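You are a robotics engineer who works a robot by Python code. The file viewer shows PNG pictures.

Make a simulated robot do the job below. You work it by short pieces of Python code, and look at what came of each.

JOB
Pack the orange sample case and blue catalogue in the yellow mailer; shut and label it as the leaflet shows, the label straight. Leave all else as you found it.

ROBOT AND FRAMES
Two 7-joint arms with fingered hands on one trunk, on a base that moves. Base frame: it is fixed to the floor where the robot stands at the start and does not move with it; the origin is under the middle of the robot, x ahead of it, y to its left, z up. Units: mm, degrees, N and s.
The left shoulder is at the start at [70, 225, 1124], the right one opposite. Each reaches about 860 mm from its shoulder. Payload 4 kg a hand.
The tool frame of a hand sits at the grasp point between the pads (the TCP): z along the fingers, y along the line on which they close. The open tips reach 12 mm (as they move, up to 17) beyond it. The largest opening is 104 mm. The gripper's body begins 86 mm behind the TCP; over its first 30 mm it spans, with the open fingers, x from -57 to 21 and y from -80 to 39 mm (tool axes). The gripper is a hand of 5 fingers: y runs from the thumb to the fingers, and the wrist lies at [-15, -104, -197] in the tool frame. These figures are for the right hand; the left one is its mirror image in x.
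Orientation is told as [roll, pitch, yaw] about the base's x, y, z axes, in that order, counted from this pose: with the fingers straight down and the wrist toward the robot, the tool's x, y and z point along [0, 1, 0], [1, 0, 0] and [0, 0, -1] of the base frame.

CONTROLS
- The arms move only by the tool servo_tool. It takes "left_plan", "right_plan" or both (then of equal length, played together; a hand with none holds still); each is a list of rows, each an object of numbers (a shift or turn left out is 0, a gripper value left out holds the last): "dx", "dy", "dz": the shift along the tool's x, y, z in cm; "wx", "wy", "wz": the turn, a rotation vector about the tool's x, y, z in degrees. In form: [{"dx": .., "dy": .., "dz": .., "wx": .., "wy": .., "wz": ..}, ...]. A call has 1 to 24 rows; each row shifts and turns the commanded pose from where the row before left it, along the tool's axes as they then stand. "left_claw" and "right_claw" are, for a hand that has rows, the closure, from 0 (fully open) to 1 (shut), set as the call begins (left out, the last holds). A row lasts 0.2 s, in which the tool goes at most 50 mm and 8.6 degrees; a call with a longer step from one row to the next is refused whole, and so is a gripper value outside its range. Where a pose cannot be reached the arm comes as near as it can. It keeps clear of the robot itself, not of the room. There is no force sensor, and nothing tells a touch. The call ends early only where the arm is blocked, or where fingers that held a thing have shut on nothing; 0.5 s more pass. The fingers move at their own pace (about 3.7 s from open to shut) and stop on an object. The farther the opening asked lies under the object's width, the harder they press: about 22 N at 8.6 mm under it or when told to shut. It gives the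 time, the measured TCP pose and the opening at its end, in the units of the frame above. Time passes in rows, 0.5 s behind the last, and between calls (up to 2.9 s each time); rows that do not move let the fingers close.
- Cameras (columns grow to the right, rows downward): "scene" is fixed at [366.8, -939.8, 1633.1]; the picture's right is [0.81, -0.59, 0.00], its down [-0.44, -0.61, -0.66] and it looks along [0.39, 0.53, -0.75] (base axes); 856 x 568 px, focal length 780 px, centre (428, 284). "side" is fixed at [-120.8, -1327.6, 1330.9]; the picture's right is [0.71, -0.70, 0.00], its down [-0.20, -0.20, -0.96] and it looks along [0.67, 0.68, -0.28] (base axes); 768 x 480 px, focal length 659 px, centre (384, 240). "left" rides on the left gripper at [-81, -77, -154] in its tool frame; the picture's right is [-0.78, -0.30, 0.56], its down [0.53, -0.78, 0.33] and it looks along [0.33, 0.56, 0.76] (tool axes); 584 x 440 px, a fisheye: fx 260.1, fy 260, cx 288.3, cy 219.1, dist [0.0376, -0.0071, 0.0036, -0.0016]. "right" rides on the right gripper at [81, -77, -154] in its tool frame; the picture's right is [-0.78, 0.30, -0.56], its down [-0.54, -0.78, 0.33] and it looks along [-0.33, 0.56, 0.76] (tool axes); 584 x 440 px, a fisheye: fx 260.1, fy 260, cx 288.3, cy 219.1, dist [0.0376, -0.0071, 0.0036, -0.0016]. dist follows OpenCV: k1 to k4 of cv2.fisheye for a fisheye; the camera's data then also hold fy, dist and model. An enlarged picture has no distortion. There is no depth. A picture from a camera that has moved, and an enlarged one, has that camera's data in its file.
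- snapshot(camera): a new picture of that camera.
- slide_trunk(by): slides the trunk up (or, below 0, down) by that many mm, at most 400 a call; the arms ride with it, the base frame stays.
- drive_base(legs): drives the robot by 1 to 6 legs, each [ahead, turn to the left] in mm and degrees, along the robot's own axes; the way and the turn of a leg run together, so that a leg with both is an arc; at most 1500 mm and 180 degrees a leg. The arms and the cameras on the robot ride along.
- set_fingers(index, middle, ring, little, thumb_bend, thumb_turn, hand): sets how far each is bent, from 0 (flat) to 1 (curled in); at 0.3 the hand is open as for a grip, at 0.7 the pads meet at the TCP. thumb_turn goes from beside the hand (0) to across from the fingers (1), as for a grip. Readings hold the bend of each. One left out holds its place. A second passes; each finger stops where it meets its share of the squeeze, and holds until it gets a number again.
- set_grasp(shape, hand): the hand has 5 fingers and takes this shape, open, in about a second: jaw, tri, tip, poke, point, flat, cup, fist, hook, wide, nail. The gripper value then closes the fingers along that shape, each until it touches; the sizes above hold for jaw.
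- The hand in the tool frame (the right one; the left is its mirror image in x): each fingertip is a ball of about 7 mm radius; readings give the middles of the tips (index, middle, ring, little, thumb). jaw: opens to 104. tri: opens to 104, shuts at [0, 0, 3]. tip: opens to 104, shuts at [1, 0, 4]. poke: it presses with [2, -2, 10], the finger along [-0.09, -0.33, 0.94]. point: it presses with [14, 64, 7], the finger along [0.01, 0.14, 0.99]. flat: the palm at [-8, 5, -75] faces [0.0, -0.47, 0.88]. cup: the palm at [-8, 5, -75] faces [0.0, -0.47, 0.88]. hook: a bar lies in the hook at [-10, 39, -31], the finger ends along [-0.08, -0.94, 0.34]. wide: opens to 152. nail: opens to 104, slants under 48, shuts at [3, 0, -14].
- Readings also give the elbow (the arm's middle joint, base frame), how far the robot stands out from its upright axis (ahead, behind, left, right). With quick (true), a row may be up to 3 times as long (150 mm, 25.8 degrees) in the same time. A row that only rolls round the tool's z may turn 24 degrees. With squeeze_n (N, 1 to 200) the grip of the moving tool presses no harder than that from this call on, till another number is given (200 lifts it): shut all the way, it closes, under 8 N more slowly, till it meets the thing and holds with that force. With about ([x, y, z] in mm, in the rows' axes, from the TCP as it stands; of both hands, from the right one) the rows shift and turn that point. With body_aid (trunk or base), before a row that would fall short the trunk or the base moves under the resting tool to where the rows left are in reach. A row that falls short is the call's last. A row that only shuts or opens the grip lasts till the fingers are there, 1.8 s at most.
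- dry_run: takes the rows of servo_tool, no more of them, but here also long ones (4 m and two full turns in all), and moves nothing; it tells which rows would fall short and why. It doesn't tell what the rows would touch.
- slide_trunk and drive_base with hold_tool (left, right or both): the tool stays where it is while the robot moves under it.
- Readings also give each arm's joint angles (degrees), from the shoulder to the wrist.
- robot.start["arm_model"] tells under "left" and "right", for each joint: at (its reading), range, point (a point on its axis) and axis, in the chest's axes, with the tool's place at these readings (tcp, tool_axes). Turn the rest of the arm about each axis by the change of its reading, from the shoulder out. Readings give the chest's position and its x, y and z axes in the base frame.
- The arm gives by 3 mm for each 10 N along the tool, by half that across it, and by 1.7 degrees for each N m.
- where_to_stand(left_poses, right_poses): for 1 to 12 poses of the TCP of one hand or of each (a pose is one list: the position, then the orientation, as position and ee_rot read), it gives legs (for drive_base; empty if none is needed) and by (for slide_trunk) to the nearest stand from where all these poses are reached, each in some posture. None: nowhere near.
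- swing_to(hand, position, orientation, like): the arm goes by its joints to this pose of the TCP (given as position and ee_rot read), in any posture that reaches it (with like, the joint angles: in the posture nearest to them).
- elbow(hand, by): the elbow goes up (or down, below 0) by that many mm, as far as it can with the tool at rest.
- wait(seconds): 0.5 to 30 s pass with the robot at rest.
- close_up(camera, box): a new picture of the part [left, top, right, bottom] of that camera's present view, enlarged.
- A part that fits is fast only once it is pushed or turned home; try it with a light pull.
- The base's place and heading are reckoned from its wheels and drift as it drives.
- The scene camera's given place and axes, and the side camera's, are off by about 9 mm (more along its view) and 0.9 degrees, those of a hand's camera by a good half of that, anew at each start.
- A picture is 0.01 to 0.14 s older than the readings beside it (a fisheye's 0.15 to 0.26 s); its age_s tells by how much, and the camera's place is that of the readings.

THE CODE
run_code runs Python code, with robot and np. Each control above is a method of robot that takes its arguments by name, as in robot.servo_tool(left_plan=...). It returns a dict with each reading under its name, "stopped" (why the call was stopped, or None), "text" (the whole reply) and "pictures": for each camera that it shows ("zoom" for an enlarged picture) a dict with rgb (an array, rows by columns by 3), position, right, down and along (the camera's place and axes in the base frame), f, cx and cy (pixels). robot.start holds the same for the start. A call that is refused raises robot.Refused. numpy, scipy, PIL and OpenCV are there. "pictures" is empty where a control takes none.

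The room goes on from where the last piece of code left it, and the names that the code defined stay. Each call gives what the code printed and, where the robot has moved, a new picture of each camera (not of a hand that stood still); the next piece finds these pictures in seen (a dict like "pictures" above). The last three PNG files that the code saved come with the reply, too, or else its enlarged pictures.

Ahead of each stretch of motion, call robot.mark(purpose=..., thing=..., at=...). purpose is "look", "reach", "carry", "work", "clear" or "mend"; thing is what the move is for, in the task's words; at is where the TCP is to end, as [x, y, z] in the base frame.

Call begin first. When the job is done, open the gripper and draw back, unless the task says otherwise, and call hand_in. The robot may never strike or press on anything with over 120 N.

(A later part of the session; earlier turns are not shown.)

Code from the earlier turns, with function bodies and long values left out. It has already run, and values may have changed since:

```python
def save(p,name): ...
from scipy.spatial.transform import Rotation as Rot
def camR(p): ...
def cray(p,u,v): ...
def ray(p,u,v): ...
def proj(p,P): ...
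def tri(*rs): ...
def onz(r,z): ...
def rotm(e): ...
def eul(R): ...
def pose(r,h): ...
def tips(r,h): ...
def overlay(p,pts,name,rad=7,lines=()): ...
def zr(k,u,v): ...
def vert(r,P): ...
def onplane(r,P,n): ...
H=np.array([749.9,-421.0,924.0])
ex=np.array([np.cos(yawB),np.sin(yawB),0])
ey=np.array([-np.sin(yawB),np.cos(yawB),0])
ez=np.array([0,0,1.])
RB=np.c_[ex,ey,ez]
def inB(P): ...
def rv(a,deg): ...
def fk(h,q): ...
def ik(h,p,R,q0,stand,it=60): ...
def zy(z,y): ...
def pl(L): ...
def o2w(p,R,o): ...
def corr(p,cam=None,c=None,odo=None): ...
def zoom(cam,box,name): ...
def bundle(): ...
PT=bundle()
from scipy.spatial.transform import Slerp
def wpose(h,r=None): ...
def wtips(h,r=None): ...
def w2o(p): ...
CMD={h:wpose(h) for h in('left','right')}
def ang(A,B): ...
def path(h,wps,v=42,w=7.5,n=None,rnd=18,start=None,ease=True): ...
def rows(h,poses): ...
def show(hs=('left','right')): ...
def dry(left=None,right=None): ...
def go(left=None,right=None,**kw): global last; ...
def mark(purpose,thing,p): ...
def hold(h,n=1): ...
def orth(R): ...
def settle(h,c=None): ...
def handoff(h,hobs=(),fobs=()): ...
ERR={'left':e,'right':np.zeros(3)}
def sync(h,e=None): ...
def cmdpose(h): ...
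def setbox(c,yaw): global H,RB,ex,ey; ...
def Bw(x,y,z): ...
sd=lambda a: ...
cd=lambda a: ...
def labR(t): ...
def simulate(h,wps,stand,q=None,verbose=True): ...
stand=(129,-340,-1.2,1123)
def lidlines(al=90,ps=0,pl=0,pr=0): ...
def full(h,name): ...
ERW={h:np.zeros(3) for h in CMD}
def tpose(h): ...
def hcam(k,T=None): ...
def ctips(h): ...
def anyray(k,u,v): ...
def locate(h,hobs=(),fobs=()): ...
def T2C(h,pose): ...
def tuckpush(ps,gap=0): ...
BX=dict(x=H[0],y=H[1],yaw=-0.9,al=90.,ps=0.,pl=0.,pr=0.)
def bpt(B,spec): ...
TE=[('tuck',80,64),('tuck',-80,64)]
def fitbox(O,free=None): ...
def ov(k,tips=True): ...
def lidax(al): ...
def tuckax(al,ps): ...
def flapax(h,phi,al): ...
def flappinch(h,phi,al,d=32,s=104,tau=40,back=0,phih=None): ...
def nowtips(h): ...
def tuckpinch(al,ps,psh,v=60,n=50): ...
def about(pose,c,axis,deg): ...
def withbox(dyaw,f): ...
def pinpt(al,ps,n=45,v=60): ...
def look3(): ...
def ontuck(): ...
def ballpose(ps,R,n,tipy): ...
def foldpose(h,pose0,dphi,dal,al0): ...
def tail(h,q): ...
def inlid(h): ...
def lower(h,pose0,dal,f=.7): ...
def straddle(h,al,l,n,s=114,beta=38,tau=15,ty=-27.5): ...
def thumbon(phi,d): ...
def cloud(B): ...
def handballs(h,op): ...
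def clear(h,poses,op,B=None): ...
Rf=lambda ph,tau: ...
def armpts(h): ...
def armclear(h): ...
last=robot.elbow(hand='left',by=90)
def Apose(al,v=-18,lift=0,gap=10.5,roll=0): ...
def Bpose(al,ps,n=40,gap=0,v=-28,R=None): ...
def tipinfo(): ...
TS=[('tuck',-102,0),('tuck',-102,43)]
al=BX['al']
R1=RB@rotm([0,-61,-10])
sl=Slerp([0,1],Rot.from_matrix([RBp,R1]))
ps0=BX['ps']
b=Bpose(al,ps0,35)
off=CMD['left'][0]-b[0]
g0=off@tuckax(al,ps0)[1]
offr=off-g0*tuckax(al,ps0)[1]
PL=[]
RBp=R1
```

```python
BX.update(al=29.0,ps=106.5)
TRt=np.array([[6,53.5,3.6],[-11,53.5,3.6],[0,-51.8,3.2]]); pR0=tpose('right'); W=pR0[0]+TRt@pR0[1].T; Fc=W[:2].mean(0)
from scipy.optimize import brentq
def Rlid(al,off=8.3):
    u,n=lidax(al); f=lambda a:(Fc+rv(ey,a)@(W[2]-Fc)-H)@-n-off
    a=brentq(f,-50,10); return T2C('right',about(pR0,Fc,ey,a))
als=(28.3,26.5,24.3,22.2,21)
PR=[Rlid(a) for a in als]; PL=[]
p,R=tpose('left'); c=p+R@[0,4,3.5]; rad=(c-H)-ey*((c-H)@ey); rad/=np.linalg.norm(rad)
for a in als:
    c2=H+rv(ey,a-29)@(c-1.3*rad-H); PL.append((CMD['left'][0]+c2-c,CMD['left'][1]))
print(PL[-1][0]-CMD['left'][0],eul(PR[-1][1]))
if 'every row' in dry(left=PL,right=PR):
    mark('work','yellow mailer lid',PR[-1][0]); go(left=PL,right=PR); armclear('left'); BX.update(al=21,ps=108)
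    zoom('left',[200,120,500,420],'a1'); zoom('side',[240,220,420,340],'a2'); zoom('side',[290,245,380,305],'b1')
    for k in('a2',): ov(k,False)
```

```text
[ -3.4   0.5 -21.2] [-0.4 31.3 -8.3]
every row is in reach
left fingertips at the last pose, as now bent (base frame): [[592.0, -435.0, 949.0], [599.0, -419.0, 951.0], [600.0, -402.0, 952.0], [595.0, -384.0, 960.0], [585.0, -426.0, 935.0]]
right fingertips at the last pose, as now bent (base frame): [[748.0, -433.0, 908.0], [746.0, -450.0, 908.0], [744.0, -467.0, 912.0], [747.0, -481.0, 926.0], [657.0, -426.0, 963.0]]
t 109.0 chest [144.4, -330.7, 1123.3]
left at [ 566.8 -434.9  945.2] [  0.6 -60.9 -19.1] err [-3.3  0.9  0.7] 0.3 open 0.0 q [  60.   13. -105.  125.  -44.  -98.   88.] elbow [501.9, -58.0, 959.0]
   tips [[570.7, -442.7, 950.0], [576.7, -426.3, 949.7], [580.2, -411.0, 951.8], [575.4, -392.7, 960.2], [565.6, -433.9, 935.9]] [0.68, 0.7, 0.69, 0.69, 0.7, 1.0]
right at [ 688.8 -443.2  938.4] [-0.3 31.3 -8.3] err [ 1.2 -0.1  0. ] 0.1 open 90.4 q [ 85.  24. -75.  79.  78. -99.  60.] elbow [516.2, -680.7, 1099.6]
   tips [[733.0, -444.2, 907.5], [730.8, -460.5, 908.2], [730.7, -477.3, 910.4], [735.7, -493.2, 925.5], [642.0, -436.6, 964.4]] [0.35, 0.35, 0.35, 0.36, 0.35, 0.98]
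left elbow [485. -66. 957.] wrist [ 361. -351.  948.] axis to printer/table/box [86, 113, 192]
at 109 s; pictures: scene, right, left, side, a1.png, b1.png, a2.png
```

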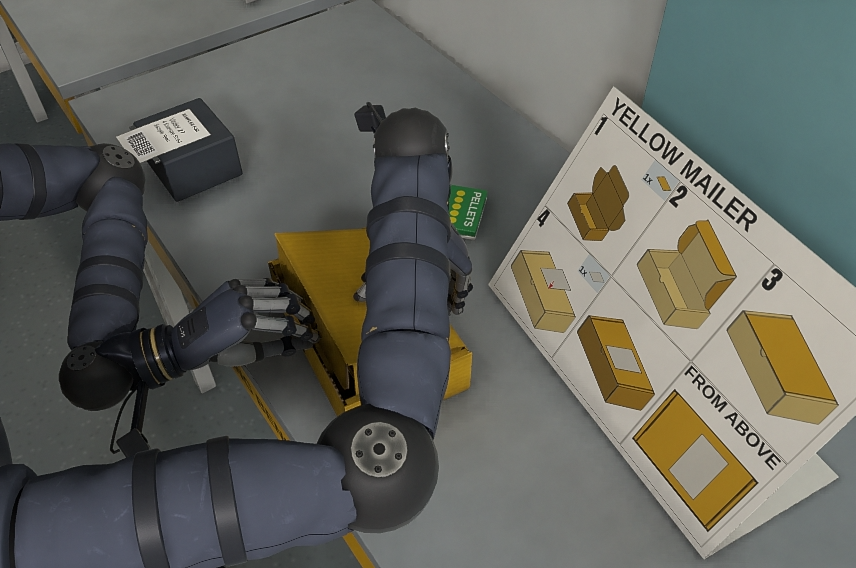

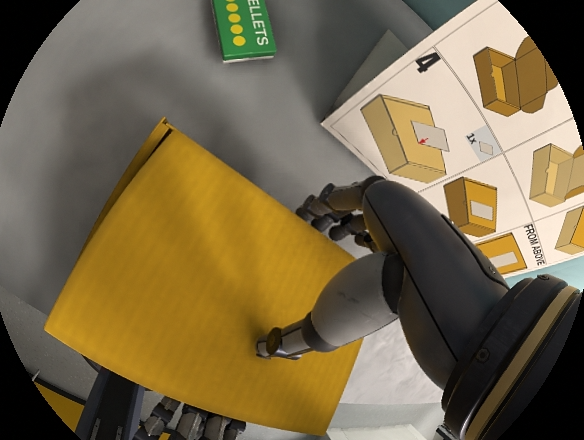

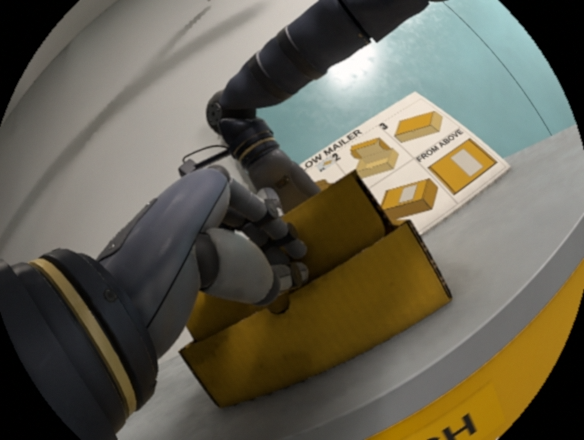

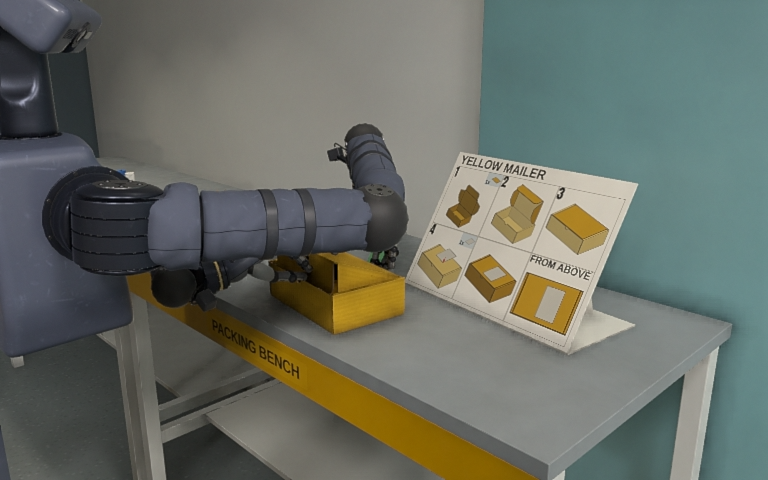

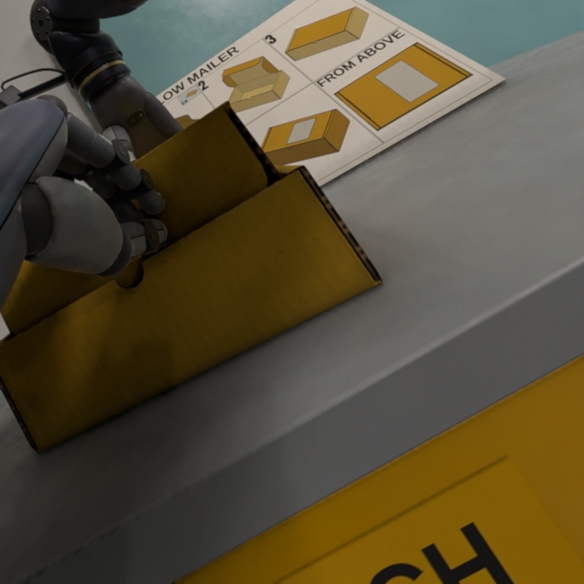

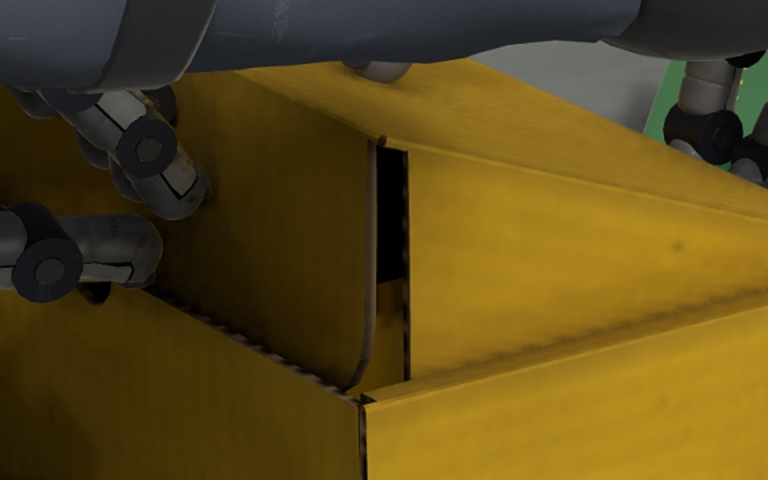

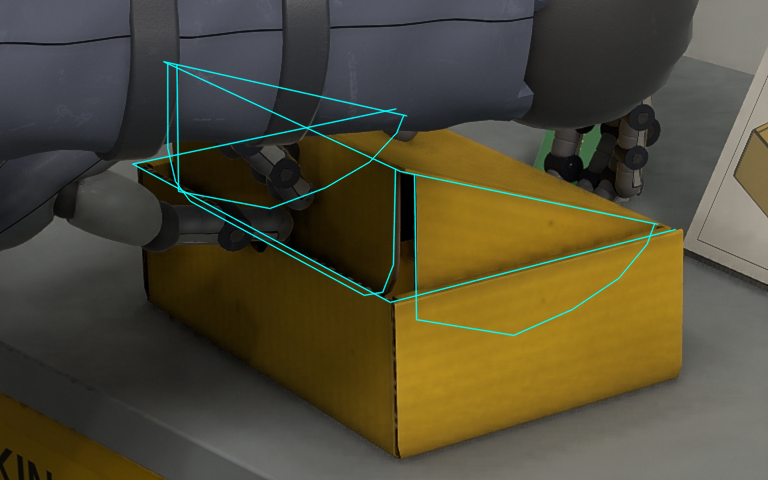

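```python
fitbox([('FL','a2',140,163),('FR','a2',396,302),('FRb','a2',399,458),('BR','a2',683,230),('TR','a2',403,171)],free=['x','y','yaw','al'])
al=BX['al']; pR0=tpose('right'); u,n=lidax(al); print((ctips('right')[4]-H)@np.c_[u,-n])
PR=[T2C('right',about(pR0,H,ey,-(al+0.5)*k)) for k in(0,.03,.12,.28,.46,.64,.8,.92,.98,1)]
p,R=CMD['left']; PL=path('left',[(p-22*ex+10*ez,R),(p-30*ex+50*ez,R)],n=8,rnd=8)
mark('work','yellow mailer lid',PR[-1][0]); go(left=PL,right=PR); armclear('left'); BX.update(al=0,ps=90); print(last['right_fingertips'],inB(ctips('right')))
zoom('left',[200,140,500,440],'a1'); zoom('side',[250,235,420,340],'a2'); zoom('scene',[230,200,490,450],'a3');
```

```text
{'x': 732.2, 'y': -431.6, 'yaw': -9.0, 'al': 20.9, 'ps': 108.0, 'pl': 88.5, 'pr': 88.5} [0.3 0.4 0.3 1.  0.9]
[95.5  8.3]
t 112.2 chest [144.1, -330.7, 1123.3]
left at [ 541.4 -431.7  994.7] [  0.5 -60.7 -19. ] err [ 0.9 -0.6  0.2] 0.4 open 0.0 q [ 53.  12. -94. 133. -45. -97.  73.] elbow [479.1, -65.3, 925.8]
   tips [[545.2, -439.5, 999.5], [551.9, -423.5, 999.2], [554.5, -407.5, 1001.8], [550.0, -389.5, 1009.6], [540.0, -430.7, 985.4]] [0.68, 0.69, 0.69, 0.69, 0.7, 1.0]
right at [ 682.5 -442.   924.6] [-1.2  9.8 -8.5] err [-1.9  0.5  1.5] 0.5 open 91.2 q [ 83.  30. -79. 101.  59. -93.  74.] elbow [504.5, -711.7, 1095.1]
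   tips [[733.3, -444.0, 912.1], [730.6, -461.0, 911.7], [731.4, -477.4, 915.9], [730.4, -492.2, 932.9], [629.8, -434.3, 930.5]] [0.35, 0.35, 0.35, 0.36, 0.35, 0.98]
left elbow [464. -73. 925.] wrist [ 334. -346.  998.] axis to printer/table/box [100, 95, 218]
[[5.6, 51.9, 3.6], [-11.6, 51.8, 4.4], [-27.8, 54.2, 0.0], [-42.9, 52.5, -16.6], [0.0, -53.5, 3.3]] [[  8.6  -9.1 -10.7]
 [  8.6 -26.4 -11.1]
 [ 11.8 -42.4  -6.8]
 [ 12.9 -57.2  10.1]
 [-95.4 -15.5   6.1]]
at 112 s; pictures: scene, right, left, side, a1.png, a2.png, a3.png
```

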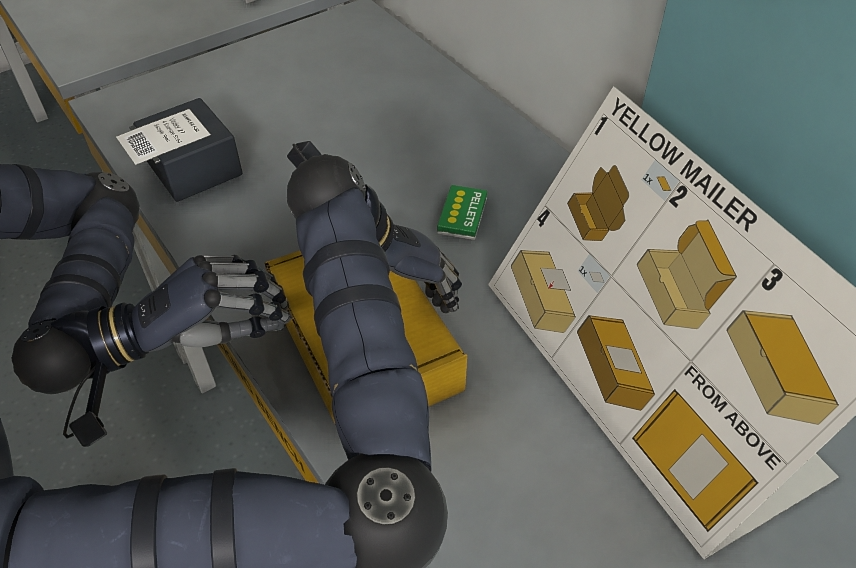

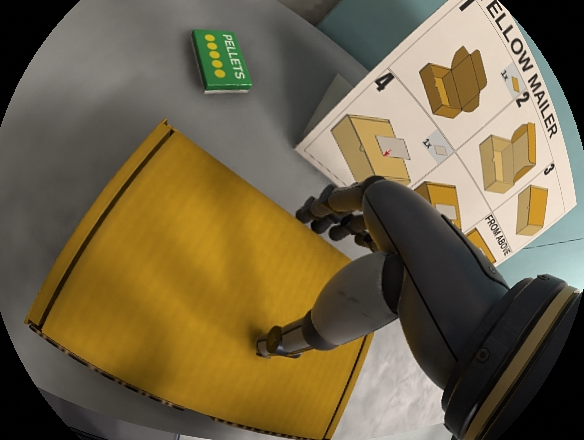

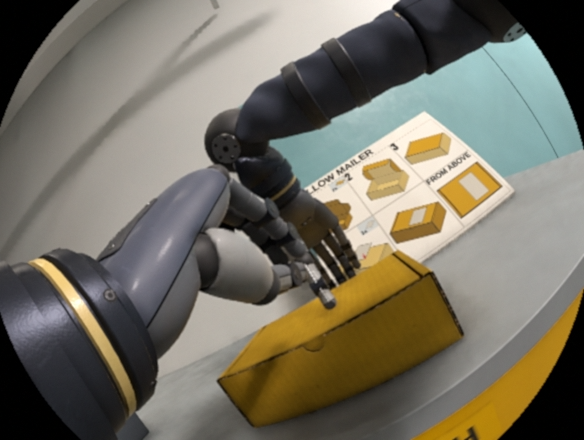

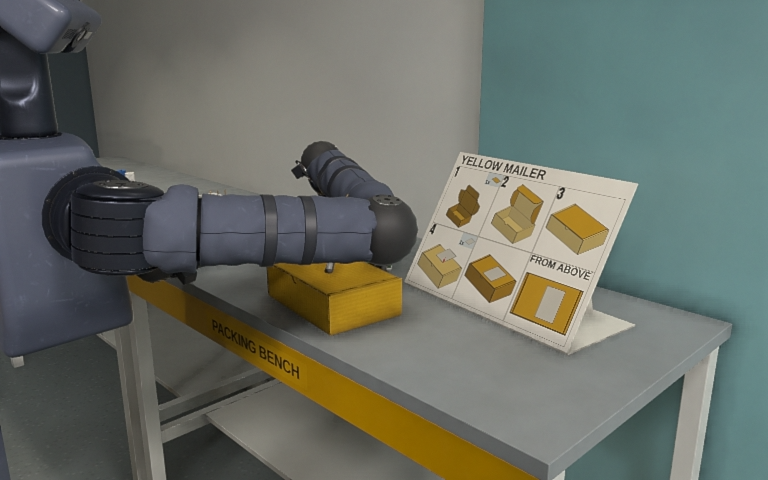

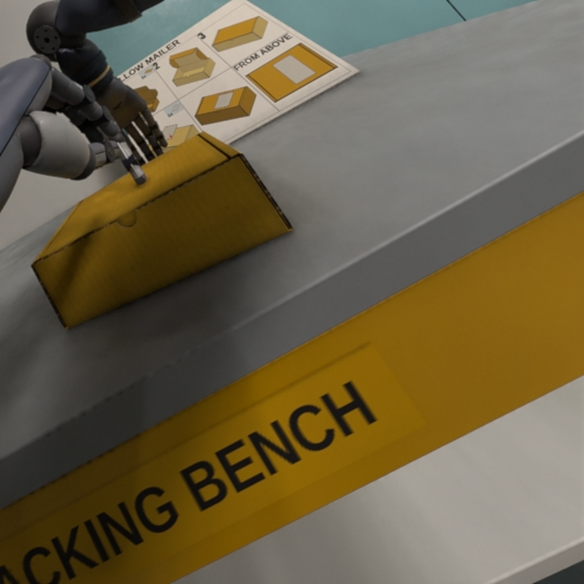

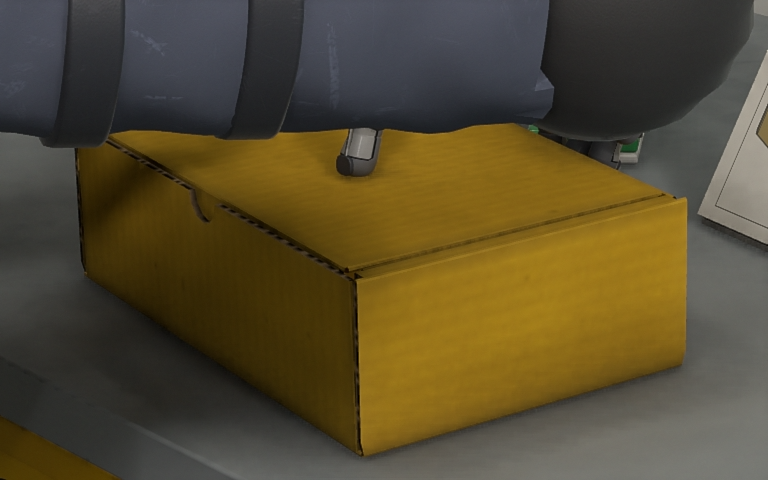

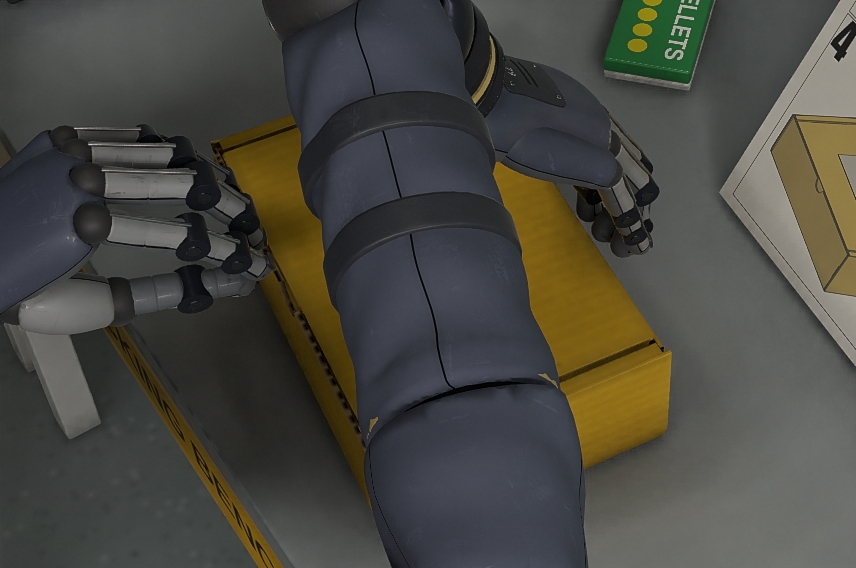

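```python
zoom('side',[300,265,380,315],'b0')
p,R=CMD['right']; PR=path('right',[(p+16*ez+3*ex,R)],n=3)
mark('clear','yellow mailer lid',PR[-1][0]); go(right=PR)
zoom('side',[300,265,380,315],'b1')
LY=rv([0,0,1],-1.25); lf=(PT['labFL']+PT['labFR'])/2; Rl=LY@labR(5)
def labgrip(back=0,dz=0): return (lf+LY@[12-back,-2,dz]-Rl@[0,-1.5,3.5],Rl)
PL=path('left',[(np.array([528,-300,950.]),rv([0,0,1],-12)@labR(14)),(np.array([512,-60,932.]),Rl),T2C('left',labgrip(38))],rnd=20)
print(len(PL),clear('left',PL,30)); dry(left=PL+[T2C('left',labgrip())]); simulate('left',PL[1::3]+[labgrip()],stand);
```

```text
t 113.1 chest [144.4, -330.1, 1123.1]
right at [ 687.3 -442.7  939.3] [-1.3  9.4 -8.5] err [-0.1  0.4  0.2] 0.4 open 90.3 q [ 84.  30. -78. 100.  60. -94.  73.] elbow [502.4, -710.4, 1100.3]
   tips [[738.2, -444.7, 927.1], [735.5, -461.7, 926.8], [736.2, -478.0, 931.1], [735.1, -492.8, 948.1], [634.6, -434.9, 944.8]] [0.35, 0.35, 0.35, 0.36, 0.35, 0.98]
13 [56, 55, 56, 61, 70, 89, 119, 153, 191, 229, 268, 298, 311]
every row is in reach
left fingertips at the last pose, as now bent (base frame): [[568.0, 23.0, 935.0], [569.0, 40.0, 935.0], [565.0, 56.0, 936.0], [553.0, 72.0, 939.0], [566.0, 29.0, 918.0]]
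   left [ 536. -388.  980.] e 0 [  51.   20. -100.  136.  -56.  -97.   77.] elb [451. -30. 922.] wr [ 327. -311.  965.]
   left [ 526. -270.  948.] e 0 [  48.   41. -112.  136.  -82.  -98.   93.] elb [397.  80. 940.] wr [ 317. -216.  890.]
   left [ 518. -147.  939.] e 0 [  47.   62. -118.  135.  -93. -101.  110.] elb [ 328.  165. 1001.] wr [ 310. -113.  864.]
   left [511. -24. 930.] e 0 [  48.   80. -120.  128.  -97. -103.  132.] elb [ 257.  205. 1067.] wr [306.  -5. 843.]
   left [550.  23. 927.] e 0 [  52.   84. -118.  120.  -92.  -98.  144.] elb [ 247.  209. 1083.] wr [345.  43. 840.]
at 113 s; pictures: scene, right, side, b0.png, b1.png
```

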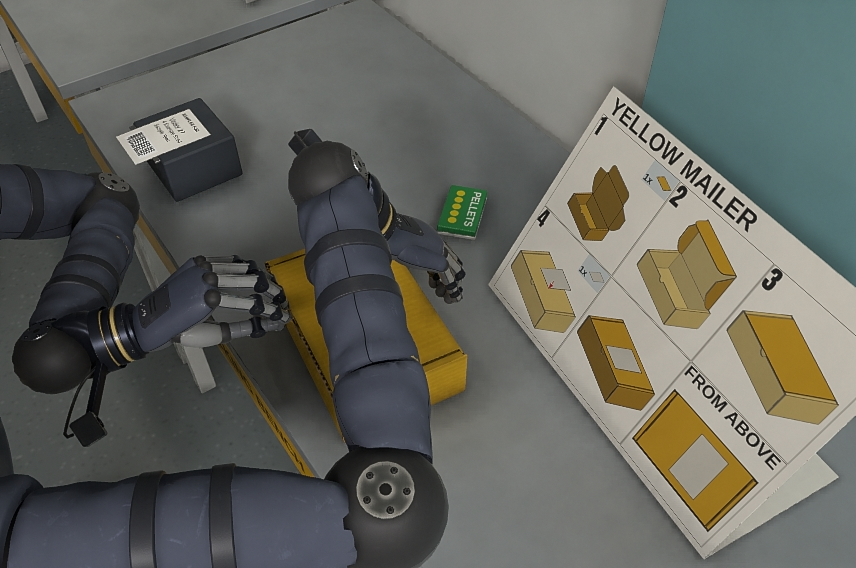

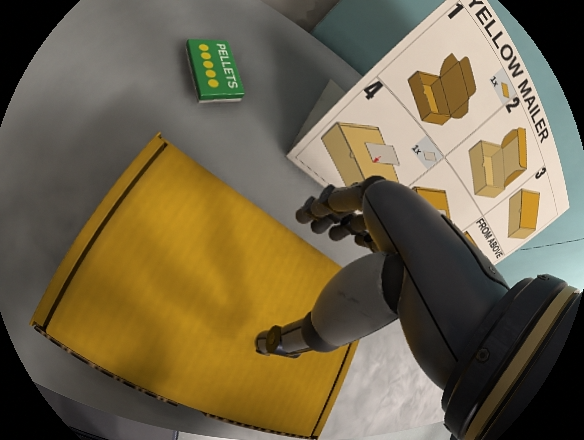

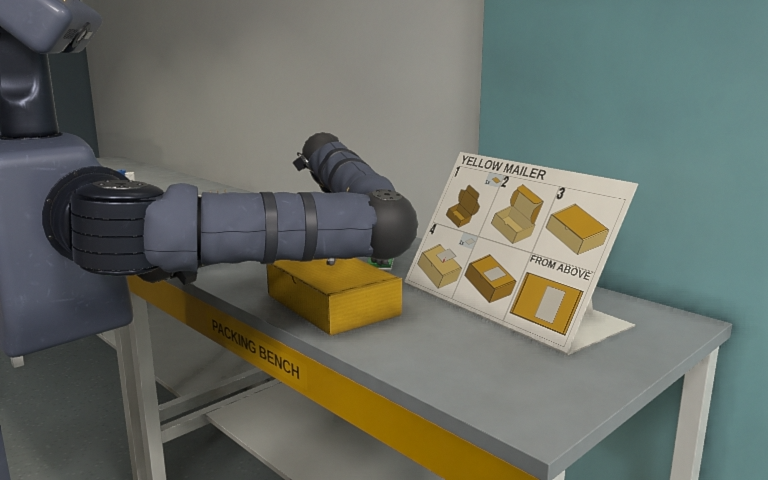

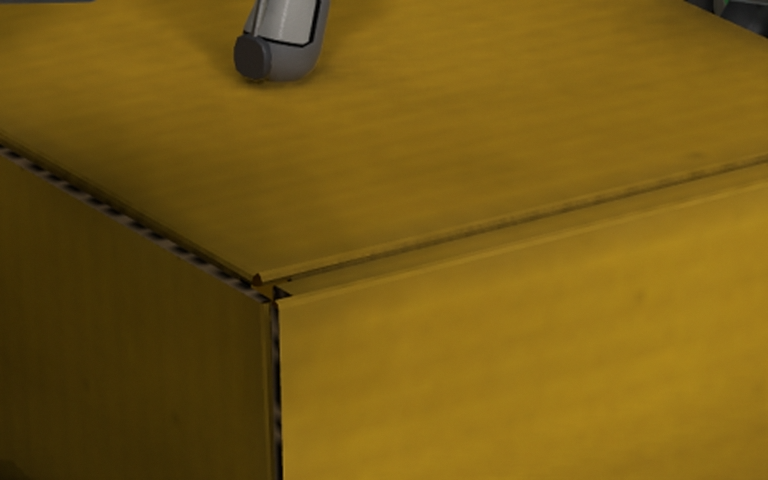

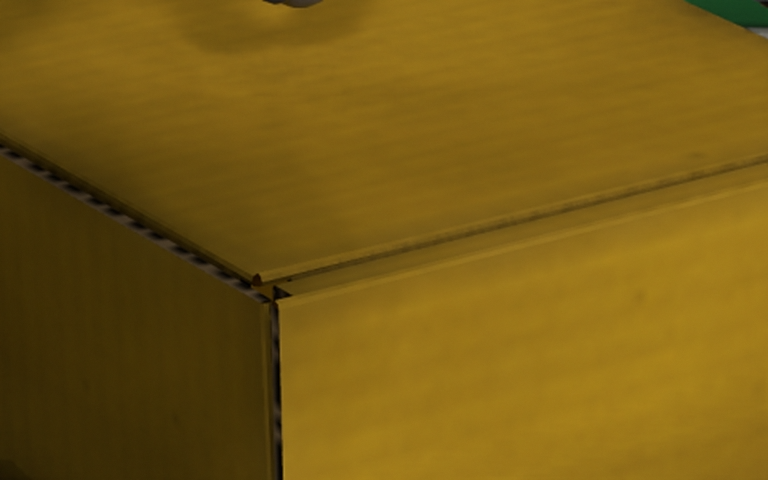

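```python
fitbox([('FR','a2',358,279),('FRb','a2',363,455),('BR','a2',687,198),('BRb','a2',683,365),('FLb','a2',84,274),('FL','a3',211,142),('BR','a3',672,352),('BRb','a3',667,432)],free=['x','y','yaw'])
Rpress=RB@rotm([0,3,0])@rv([0,1,0],4); print((np.array([[6,7,4],[-11,7,4],[-27,8,0],[0,-8,3]])@Rpress.T)[:,2])
PR=path('right',[T2C('right',(Bw(-28,-12,95),Rpress))],n=8)
mark('reach','label',PL[-1][0]); go(left=PL,right=PR,left_claw=0.72,right_claw=0.97); armclear('left')
lab=[PT['lab'+k] for k in('FL','FR','BR','BL','FL')]
p=zoom('left',[200,130,440,370],'a1'); overlay(hcam('a1'),ctips('left'),'a1',lines=[lab])
p=zoom('scene',[40,80,240,220],'a2'); overlay(corr(p),ctips('left'),'a2',lines=[lab]); print(proj(corr(p),ctips('left')))
```

```text
{'x': 727.2, 'y': -430.3, 'yaw': -9.3, 'al': 0.0, 'ps': 90.0, 'pl': 88.5, 'pr': 88.5} [0.5 0.5 0.9 1.2 0.4 1.4 1.  0.8]
[-3.9 -5.1 -2.3 -2.6]
t 116.3 chest [144.2, -330.0, 1122.8]
left at [509.3  21.2 923.6] [  2.7 -84.8  -4.1] err [-1.3  0.5 -3.6] 0.3 open 25.5 q [  41.   86. -114.  123.  -97. -102.  142.] elbow [245.3, 223.0, 1089.6]
   tips [[515.2, 14.7, 943.9], [515.6, 32.2, 944.9], [511.8, 48.4, 945.9], [500.5, 64.2, 949.5], [510.3, 21.0, 900.8]] [0.59, 0.59, 0.59, 0.59, 0.6, 1.0]
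right at [ 695.  -439.5 1016.8] [ 3.8  3.  -9.2] err [ 1.2  0.8 -0.2] 0.3 open 3.9 q [ 90.  31. -73. 104.  61. -96.  75.] elbow [498.8, -715.4, 1127.4]
   tips [[704.7, -434.3, 1013.1], [701.7, -451.3, 1012.1], [699.6, -468.5, 1013.7], [699.7, -483.8, 1025.4], [684.0, -437.2, 1014.9]] [0.68, 0.68, 0.69, 0.68, 0.68, 1.0]
left elbow [ 232.  213. 1086.] wrist [303.  41. 837.] axis to printer/table/box [253, 224, 440]
[[295.  272.4]
 [276.2 244.3]
 [247.2 222.8]
 [195.9 204.5]
 [313.8 365.6]]
at 116 s; pictures: scene, right, left, side, a1.png, a2.png
```

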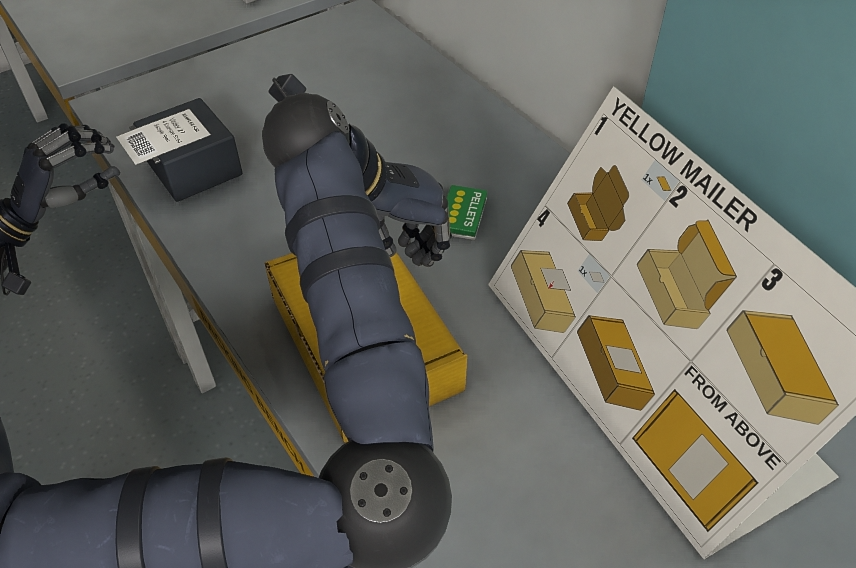

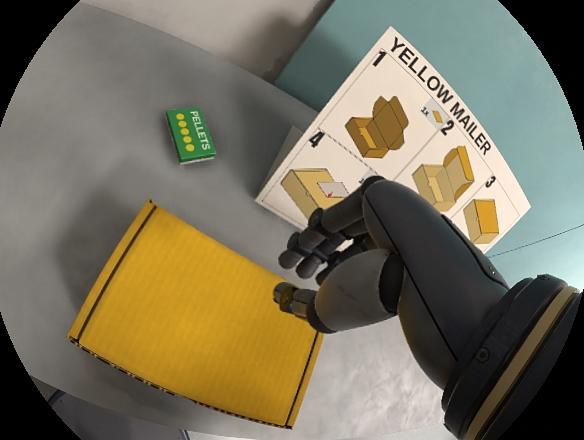

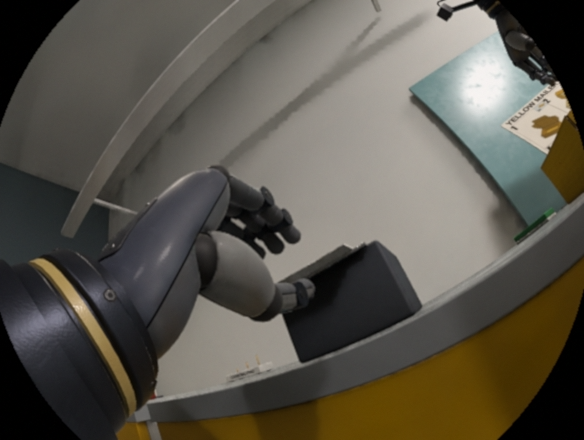

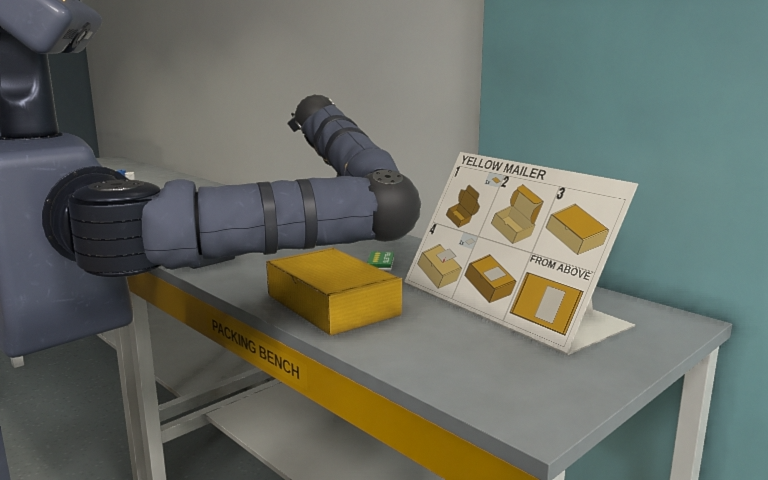

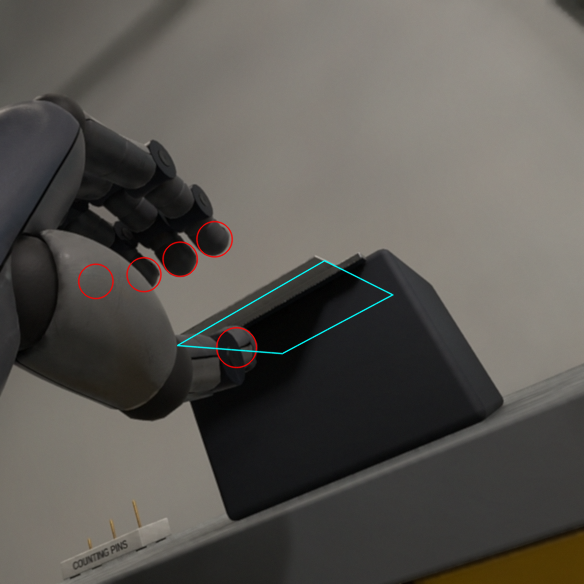

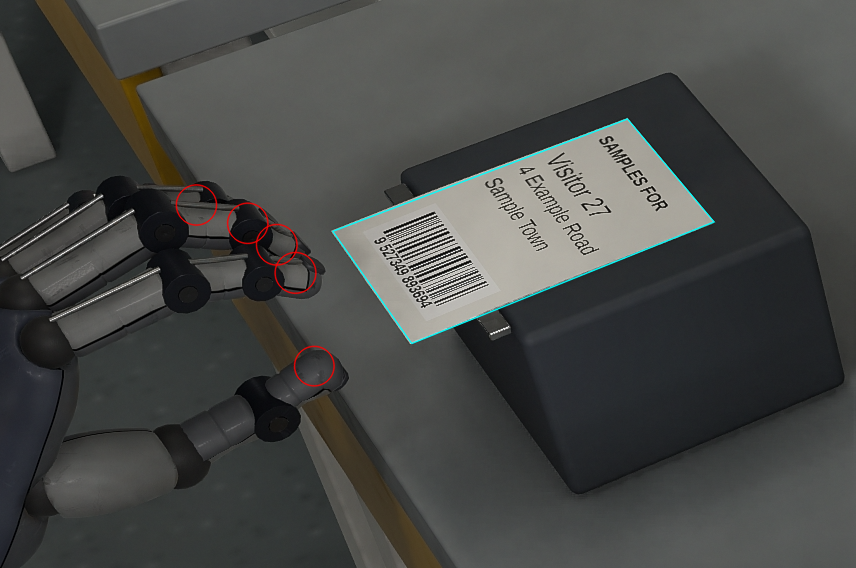

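```python
locate('left',[(PT['labFR'],'a1',318,256),(PT['labFL'],'a1',175,339)],[(0,'a2',304,278),(4,'a2',324,371)])
ERW['left']*=0.0; print(ctips('left'))
g_=labgrip(1.0); tgt=(g_[0]+Rl@[0,-1.5,0]-ERR['left'],Rl)
PL=path('left',[tgt],v=14)
mark('reach','label',PL[-1][0]); go(left=PL,left_claw=0.80)
go(left=hold('left'),left_claw=1.0,squeeze_n=12); print(last['left_fingertips'])
p=zoom('left',[220,170,380,330],'a1'); p=zoom('scene',[80,85,240,205],'a2'); overlay(corr(p),[],'a2',lines=[lab]);
```

```text
left true-cmd [ 3.2  2.5 -2.6] [-0.09, -0.13, 0.28] [0.6 1.3 0.4 0.8]
[[519.7  16.9 944.9]
 [520.   34.4 945.8]
 [516.1  50.6 946.8]
 [504.8  66.3 950.2]
 [514.9  23.  901.8]]
t 117.8 chest [144.1, -330.0, 1122.8]
left at [544.6  20.2 926.9] [  2.5 -84.8  -3.8] err [-1.1 -0.4 -1.4] 0.3 open 21.3 q [  44.   84. -110.  121.  -93.  -97.  143.] elbow [257.3, 219.7, 1079.8]
   tips [[549.4, 14.2, 944.2], [550.2, 31.0, 944.1], [546.6, 46.5, 944.9], [535.5, 63.5, 948.2], [545.9, 20.3, 907.0]] [0.61, 0.62, 0.62, 0.62, 0.61, 1.0]
t 119.1 chest [144.3, -330.1, 1122.9]
left at [544.8  20.1 927. ] [  3.8 -84.7  -5.1] err [-0.9 -0.5 -1.3] 0.5 open 0.0 q [  44.   84. -110.  121.  -93.  -97.  143.] elbow [258.1, 218.2, 1083.3]
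   tips [[548.2, 13.6, 930.8], [549.6, 30.6, 930.9], [545.9, 48.0, 929.8], [535.1, 63.5, 930.3], [546.2, 20.3, 919.3]] [0.71, 0.71, 0.71, 0.72, 0.7, 1.0]
[[-6.4, 4.2, 3.2], [10.7, 4.2, 4.2], [28.0, 2.7, 0.2], [43.2, 2.0, -10.9], [0.2, -7.5, 2.1]]
at 119 s; pictures: scene, left, side, a1.png, a2.png
```

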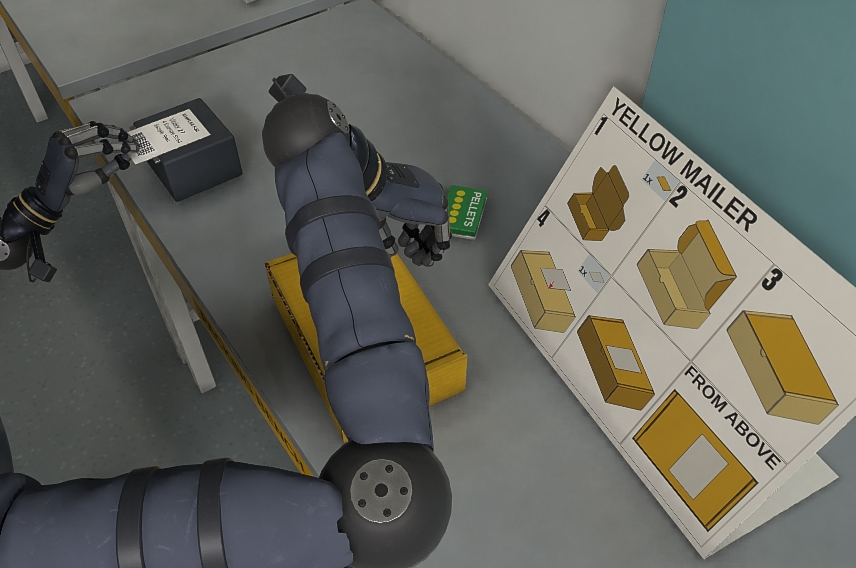

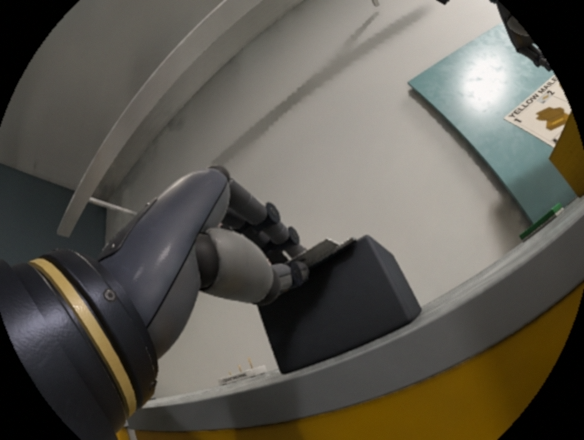

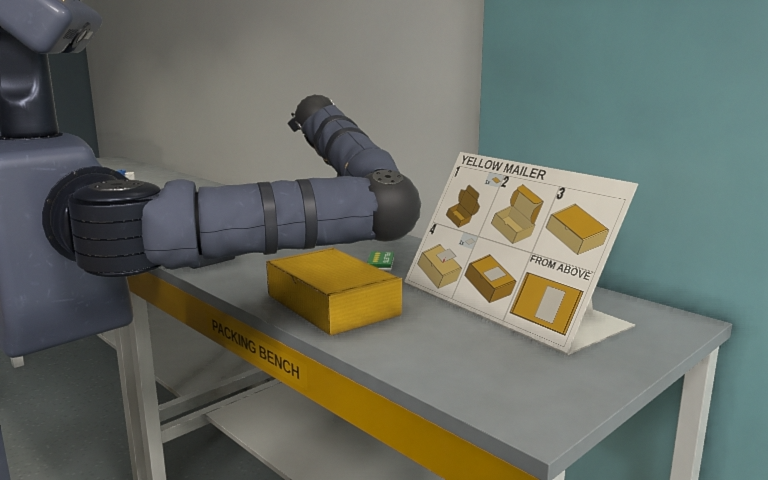

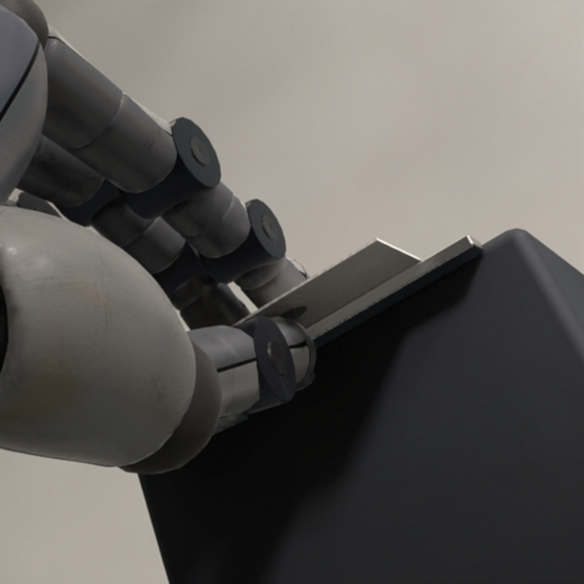

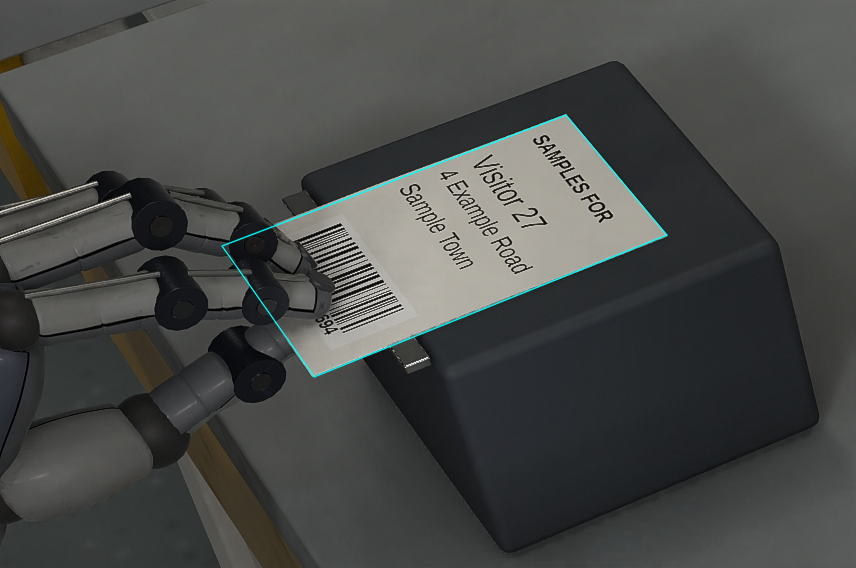

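```python
p,R=CMD['left']; grip0=tpose('left')
PL=path('left',[(p+[5,0,32],R)],v=7)
mark('work','label',PL[-1][0]); go(left=PL); print(last['left_fingertips'])
p=zoom('left',[220,170,420,370],'a1'); p=zoom('scene',[80,65,260,205],'a2'); overlay(corr(p),[],'a2',lines=[lab]);
```

```text
t 121.0 chest [144.2, -330.0, 1122.8]
left at [551.8  19.5 958.5] [ -0.4 -85.1  -1. ] err [ 1.1 -1.  -1.8] 0.2 open 0.0 q [  46.   88. -107.  126.  -92.  -93.  143.] elbow [240.7, 221.1, 1099.8]
   tips [[555.2, 13.1, 962.4], [556.8, 30.7, 963.5], [551.6, 46.5, 958.6], [540.7, 63.3, 960.5], [552.5, 19.3, 952.7]] [0.7, 0.71, 0.72, 0.72, 0.71, 1.0]
[[-6.4, 4.2, 3.2], [11.3, 5.4, 4.3], [26.9, 0.0, -0.8], [43.5, 1.0, -12.3], [-0.2, -5.7, 1.2]]
at 121 s; pictures: scene, left, side, a1.png, a2.png
```

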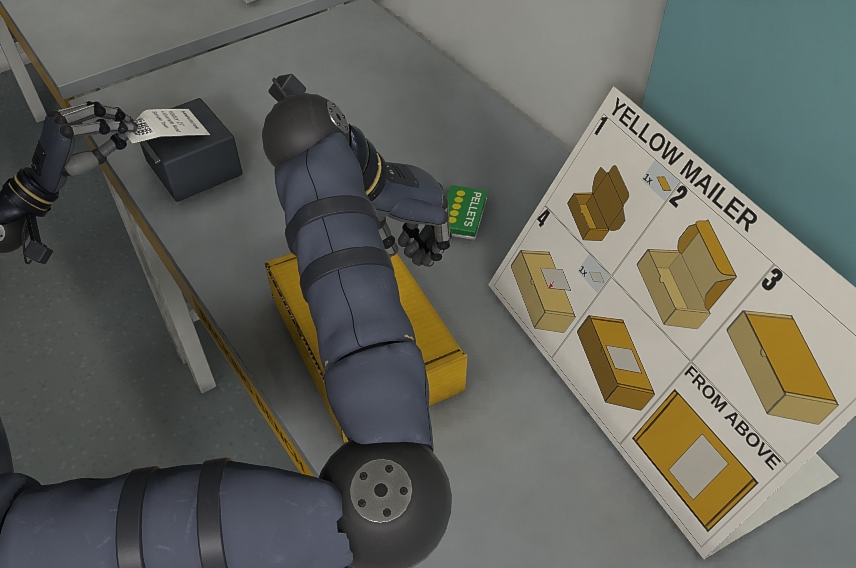

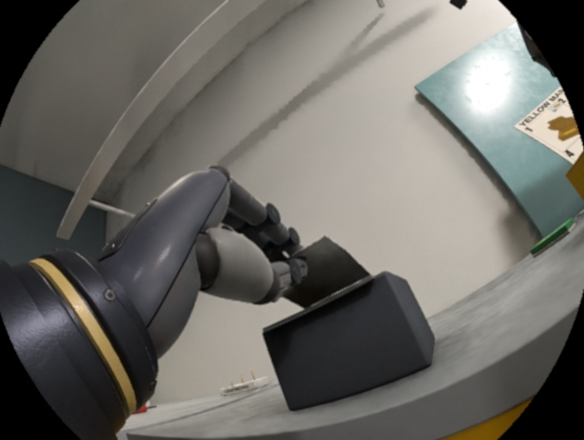

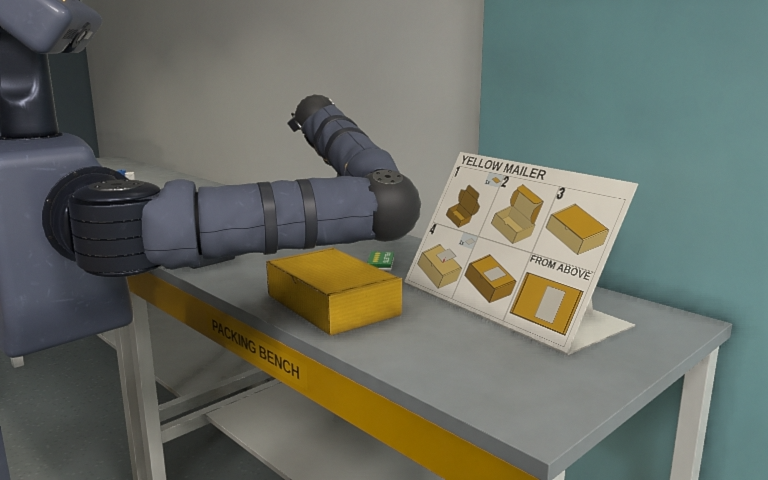

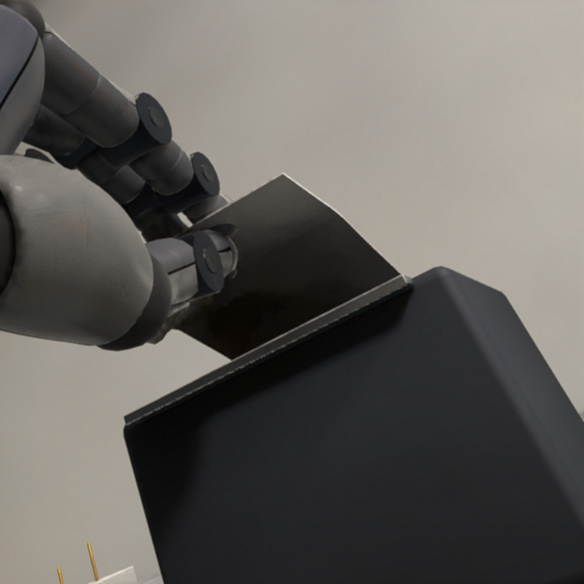

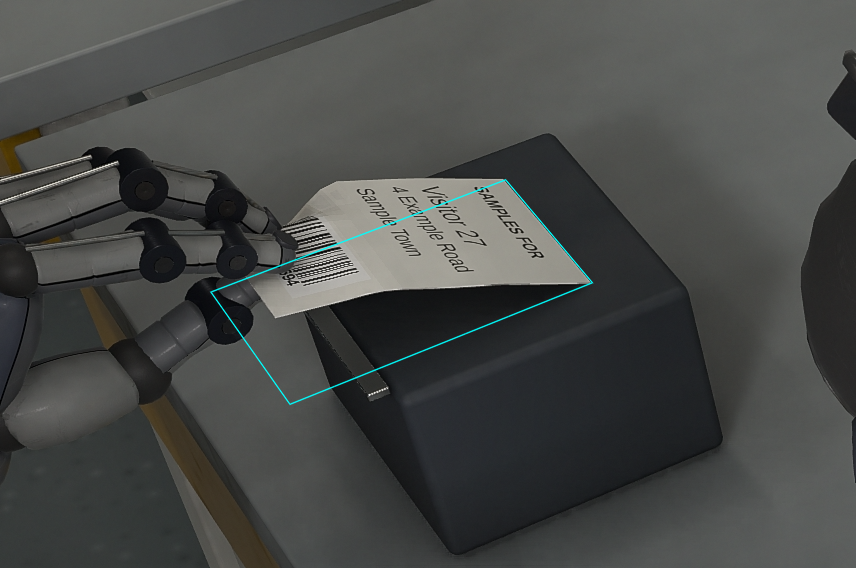

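```python
p,R=CMD['left']
PL=path('left',[(p+[4,0,42],R)],v=11)
mark('carry','label',PL[-1][0]); go(left=PL); print(last['left_fingertips']); armclear('left')
p=zoom('left',[220,170,420,370],'a1'); p=zoom('scene',[80,50,260,190],'a2')
```

```text
t 122.5 chest [144.3, -329.9, 1122.8]
left at [ 555.    20.4 1002. ] [ -0.5 -84.9  -0.8] err [ 0.3 -0.2 -0.3] 0.1 open 0.0 q [  48.   94. -104.  132.  -89.  -87.  142.] elbow [215.5, 226.5, 1125.1]
   tips [[559.8, 13.3, 1005.8], [560.0, 31.6, 1007.0], [554.8, 47.3, 1002.1], [543.8, 64.2, 1004.1], [557.5, 20.4, 995.2]] [0.7, 0.71, 0.72, 0.72, 0.71, 1.0]
[[-7.0, 4.2, 4.6], [11.3, 5.4, 4.3], [26.9, 0.0, -0.8], [43.5, 1.0, -12.3], [0.0, -6.6, 3.1]]
left elbow [ 203.  216. 1123.] wrist [349.  40. 914.] axis to printer/table/box [192, 188, 410]
at 123 s; pictures: scene, left, side, a1.png, a2.png
```

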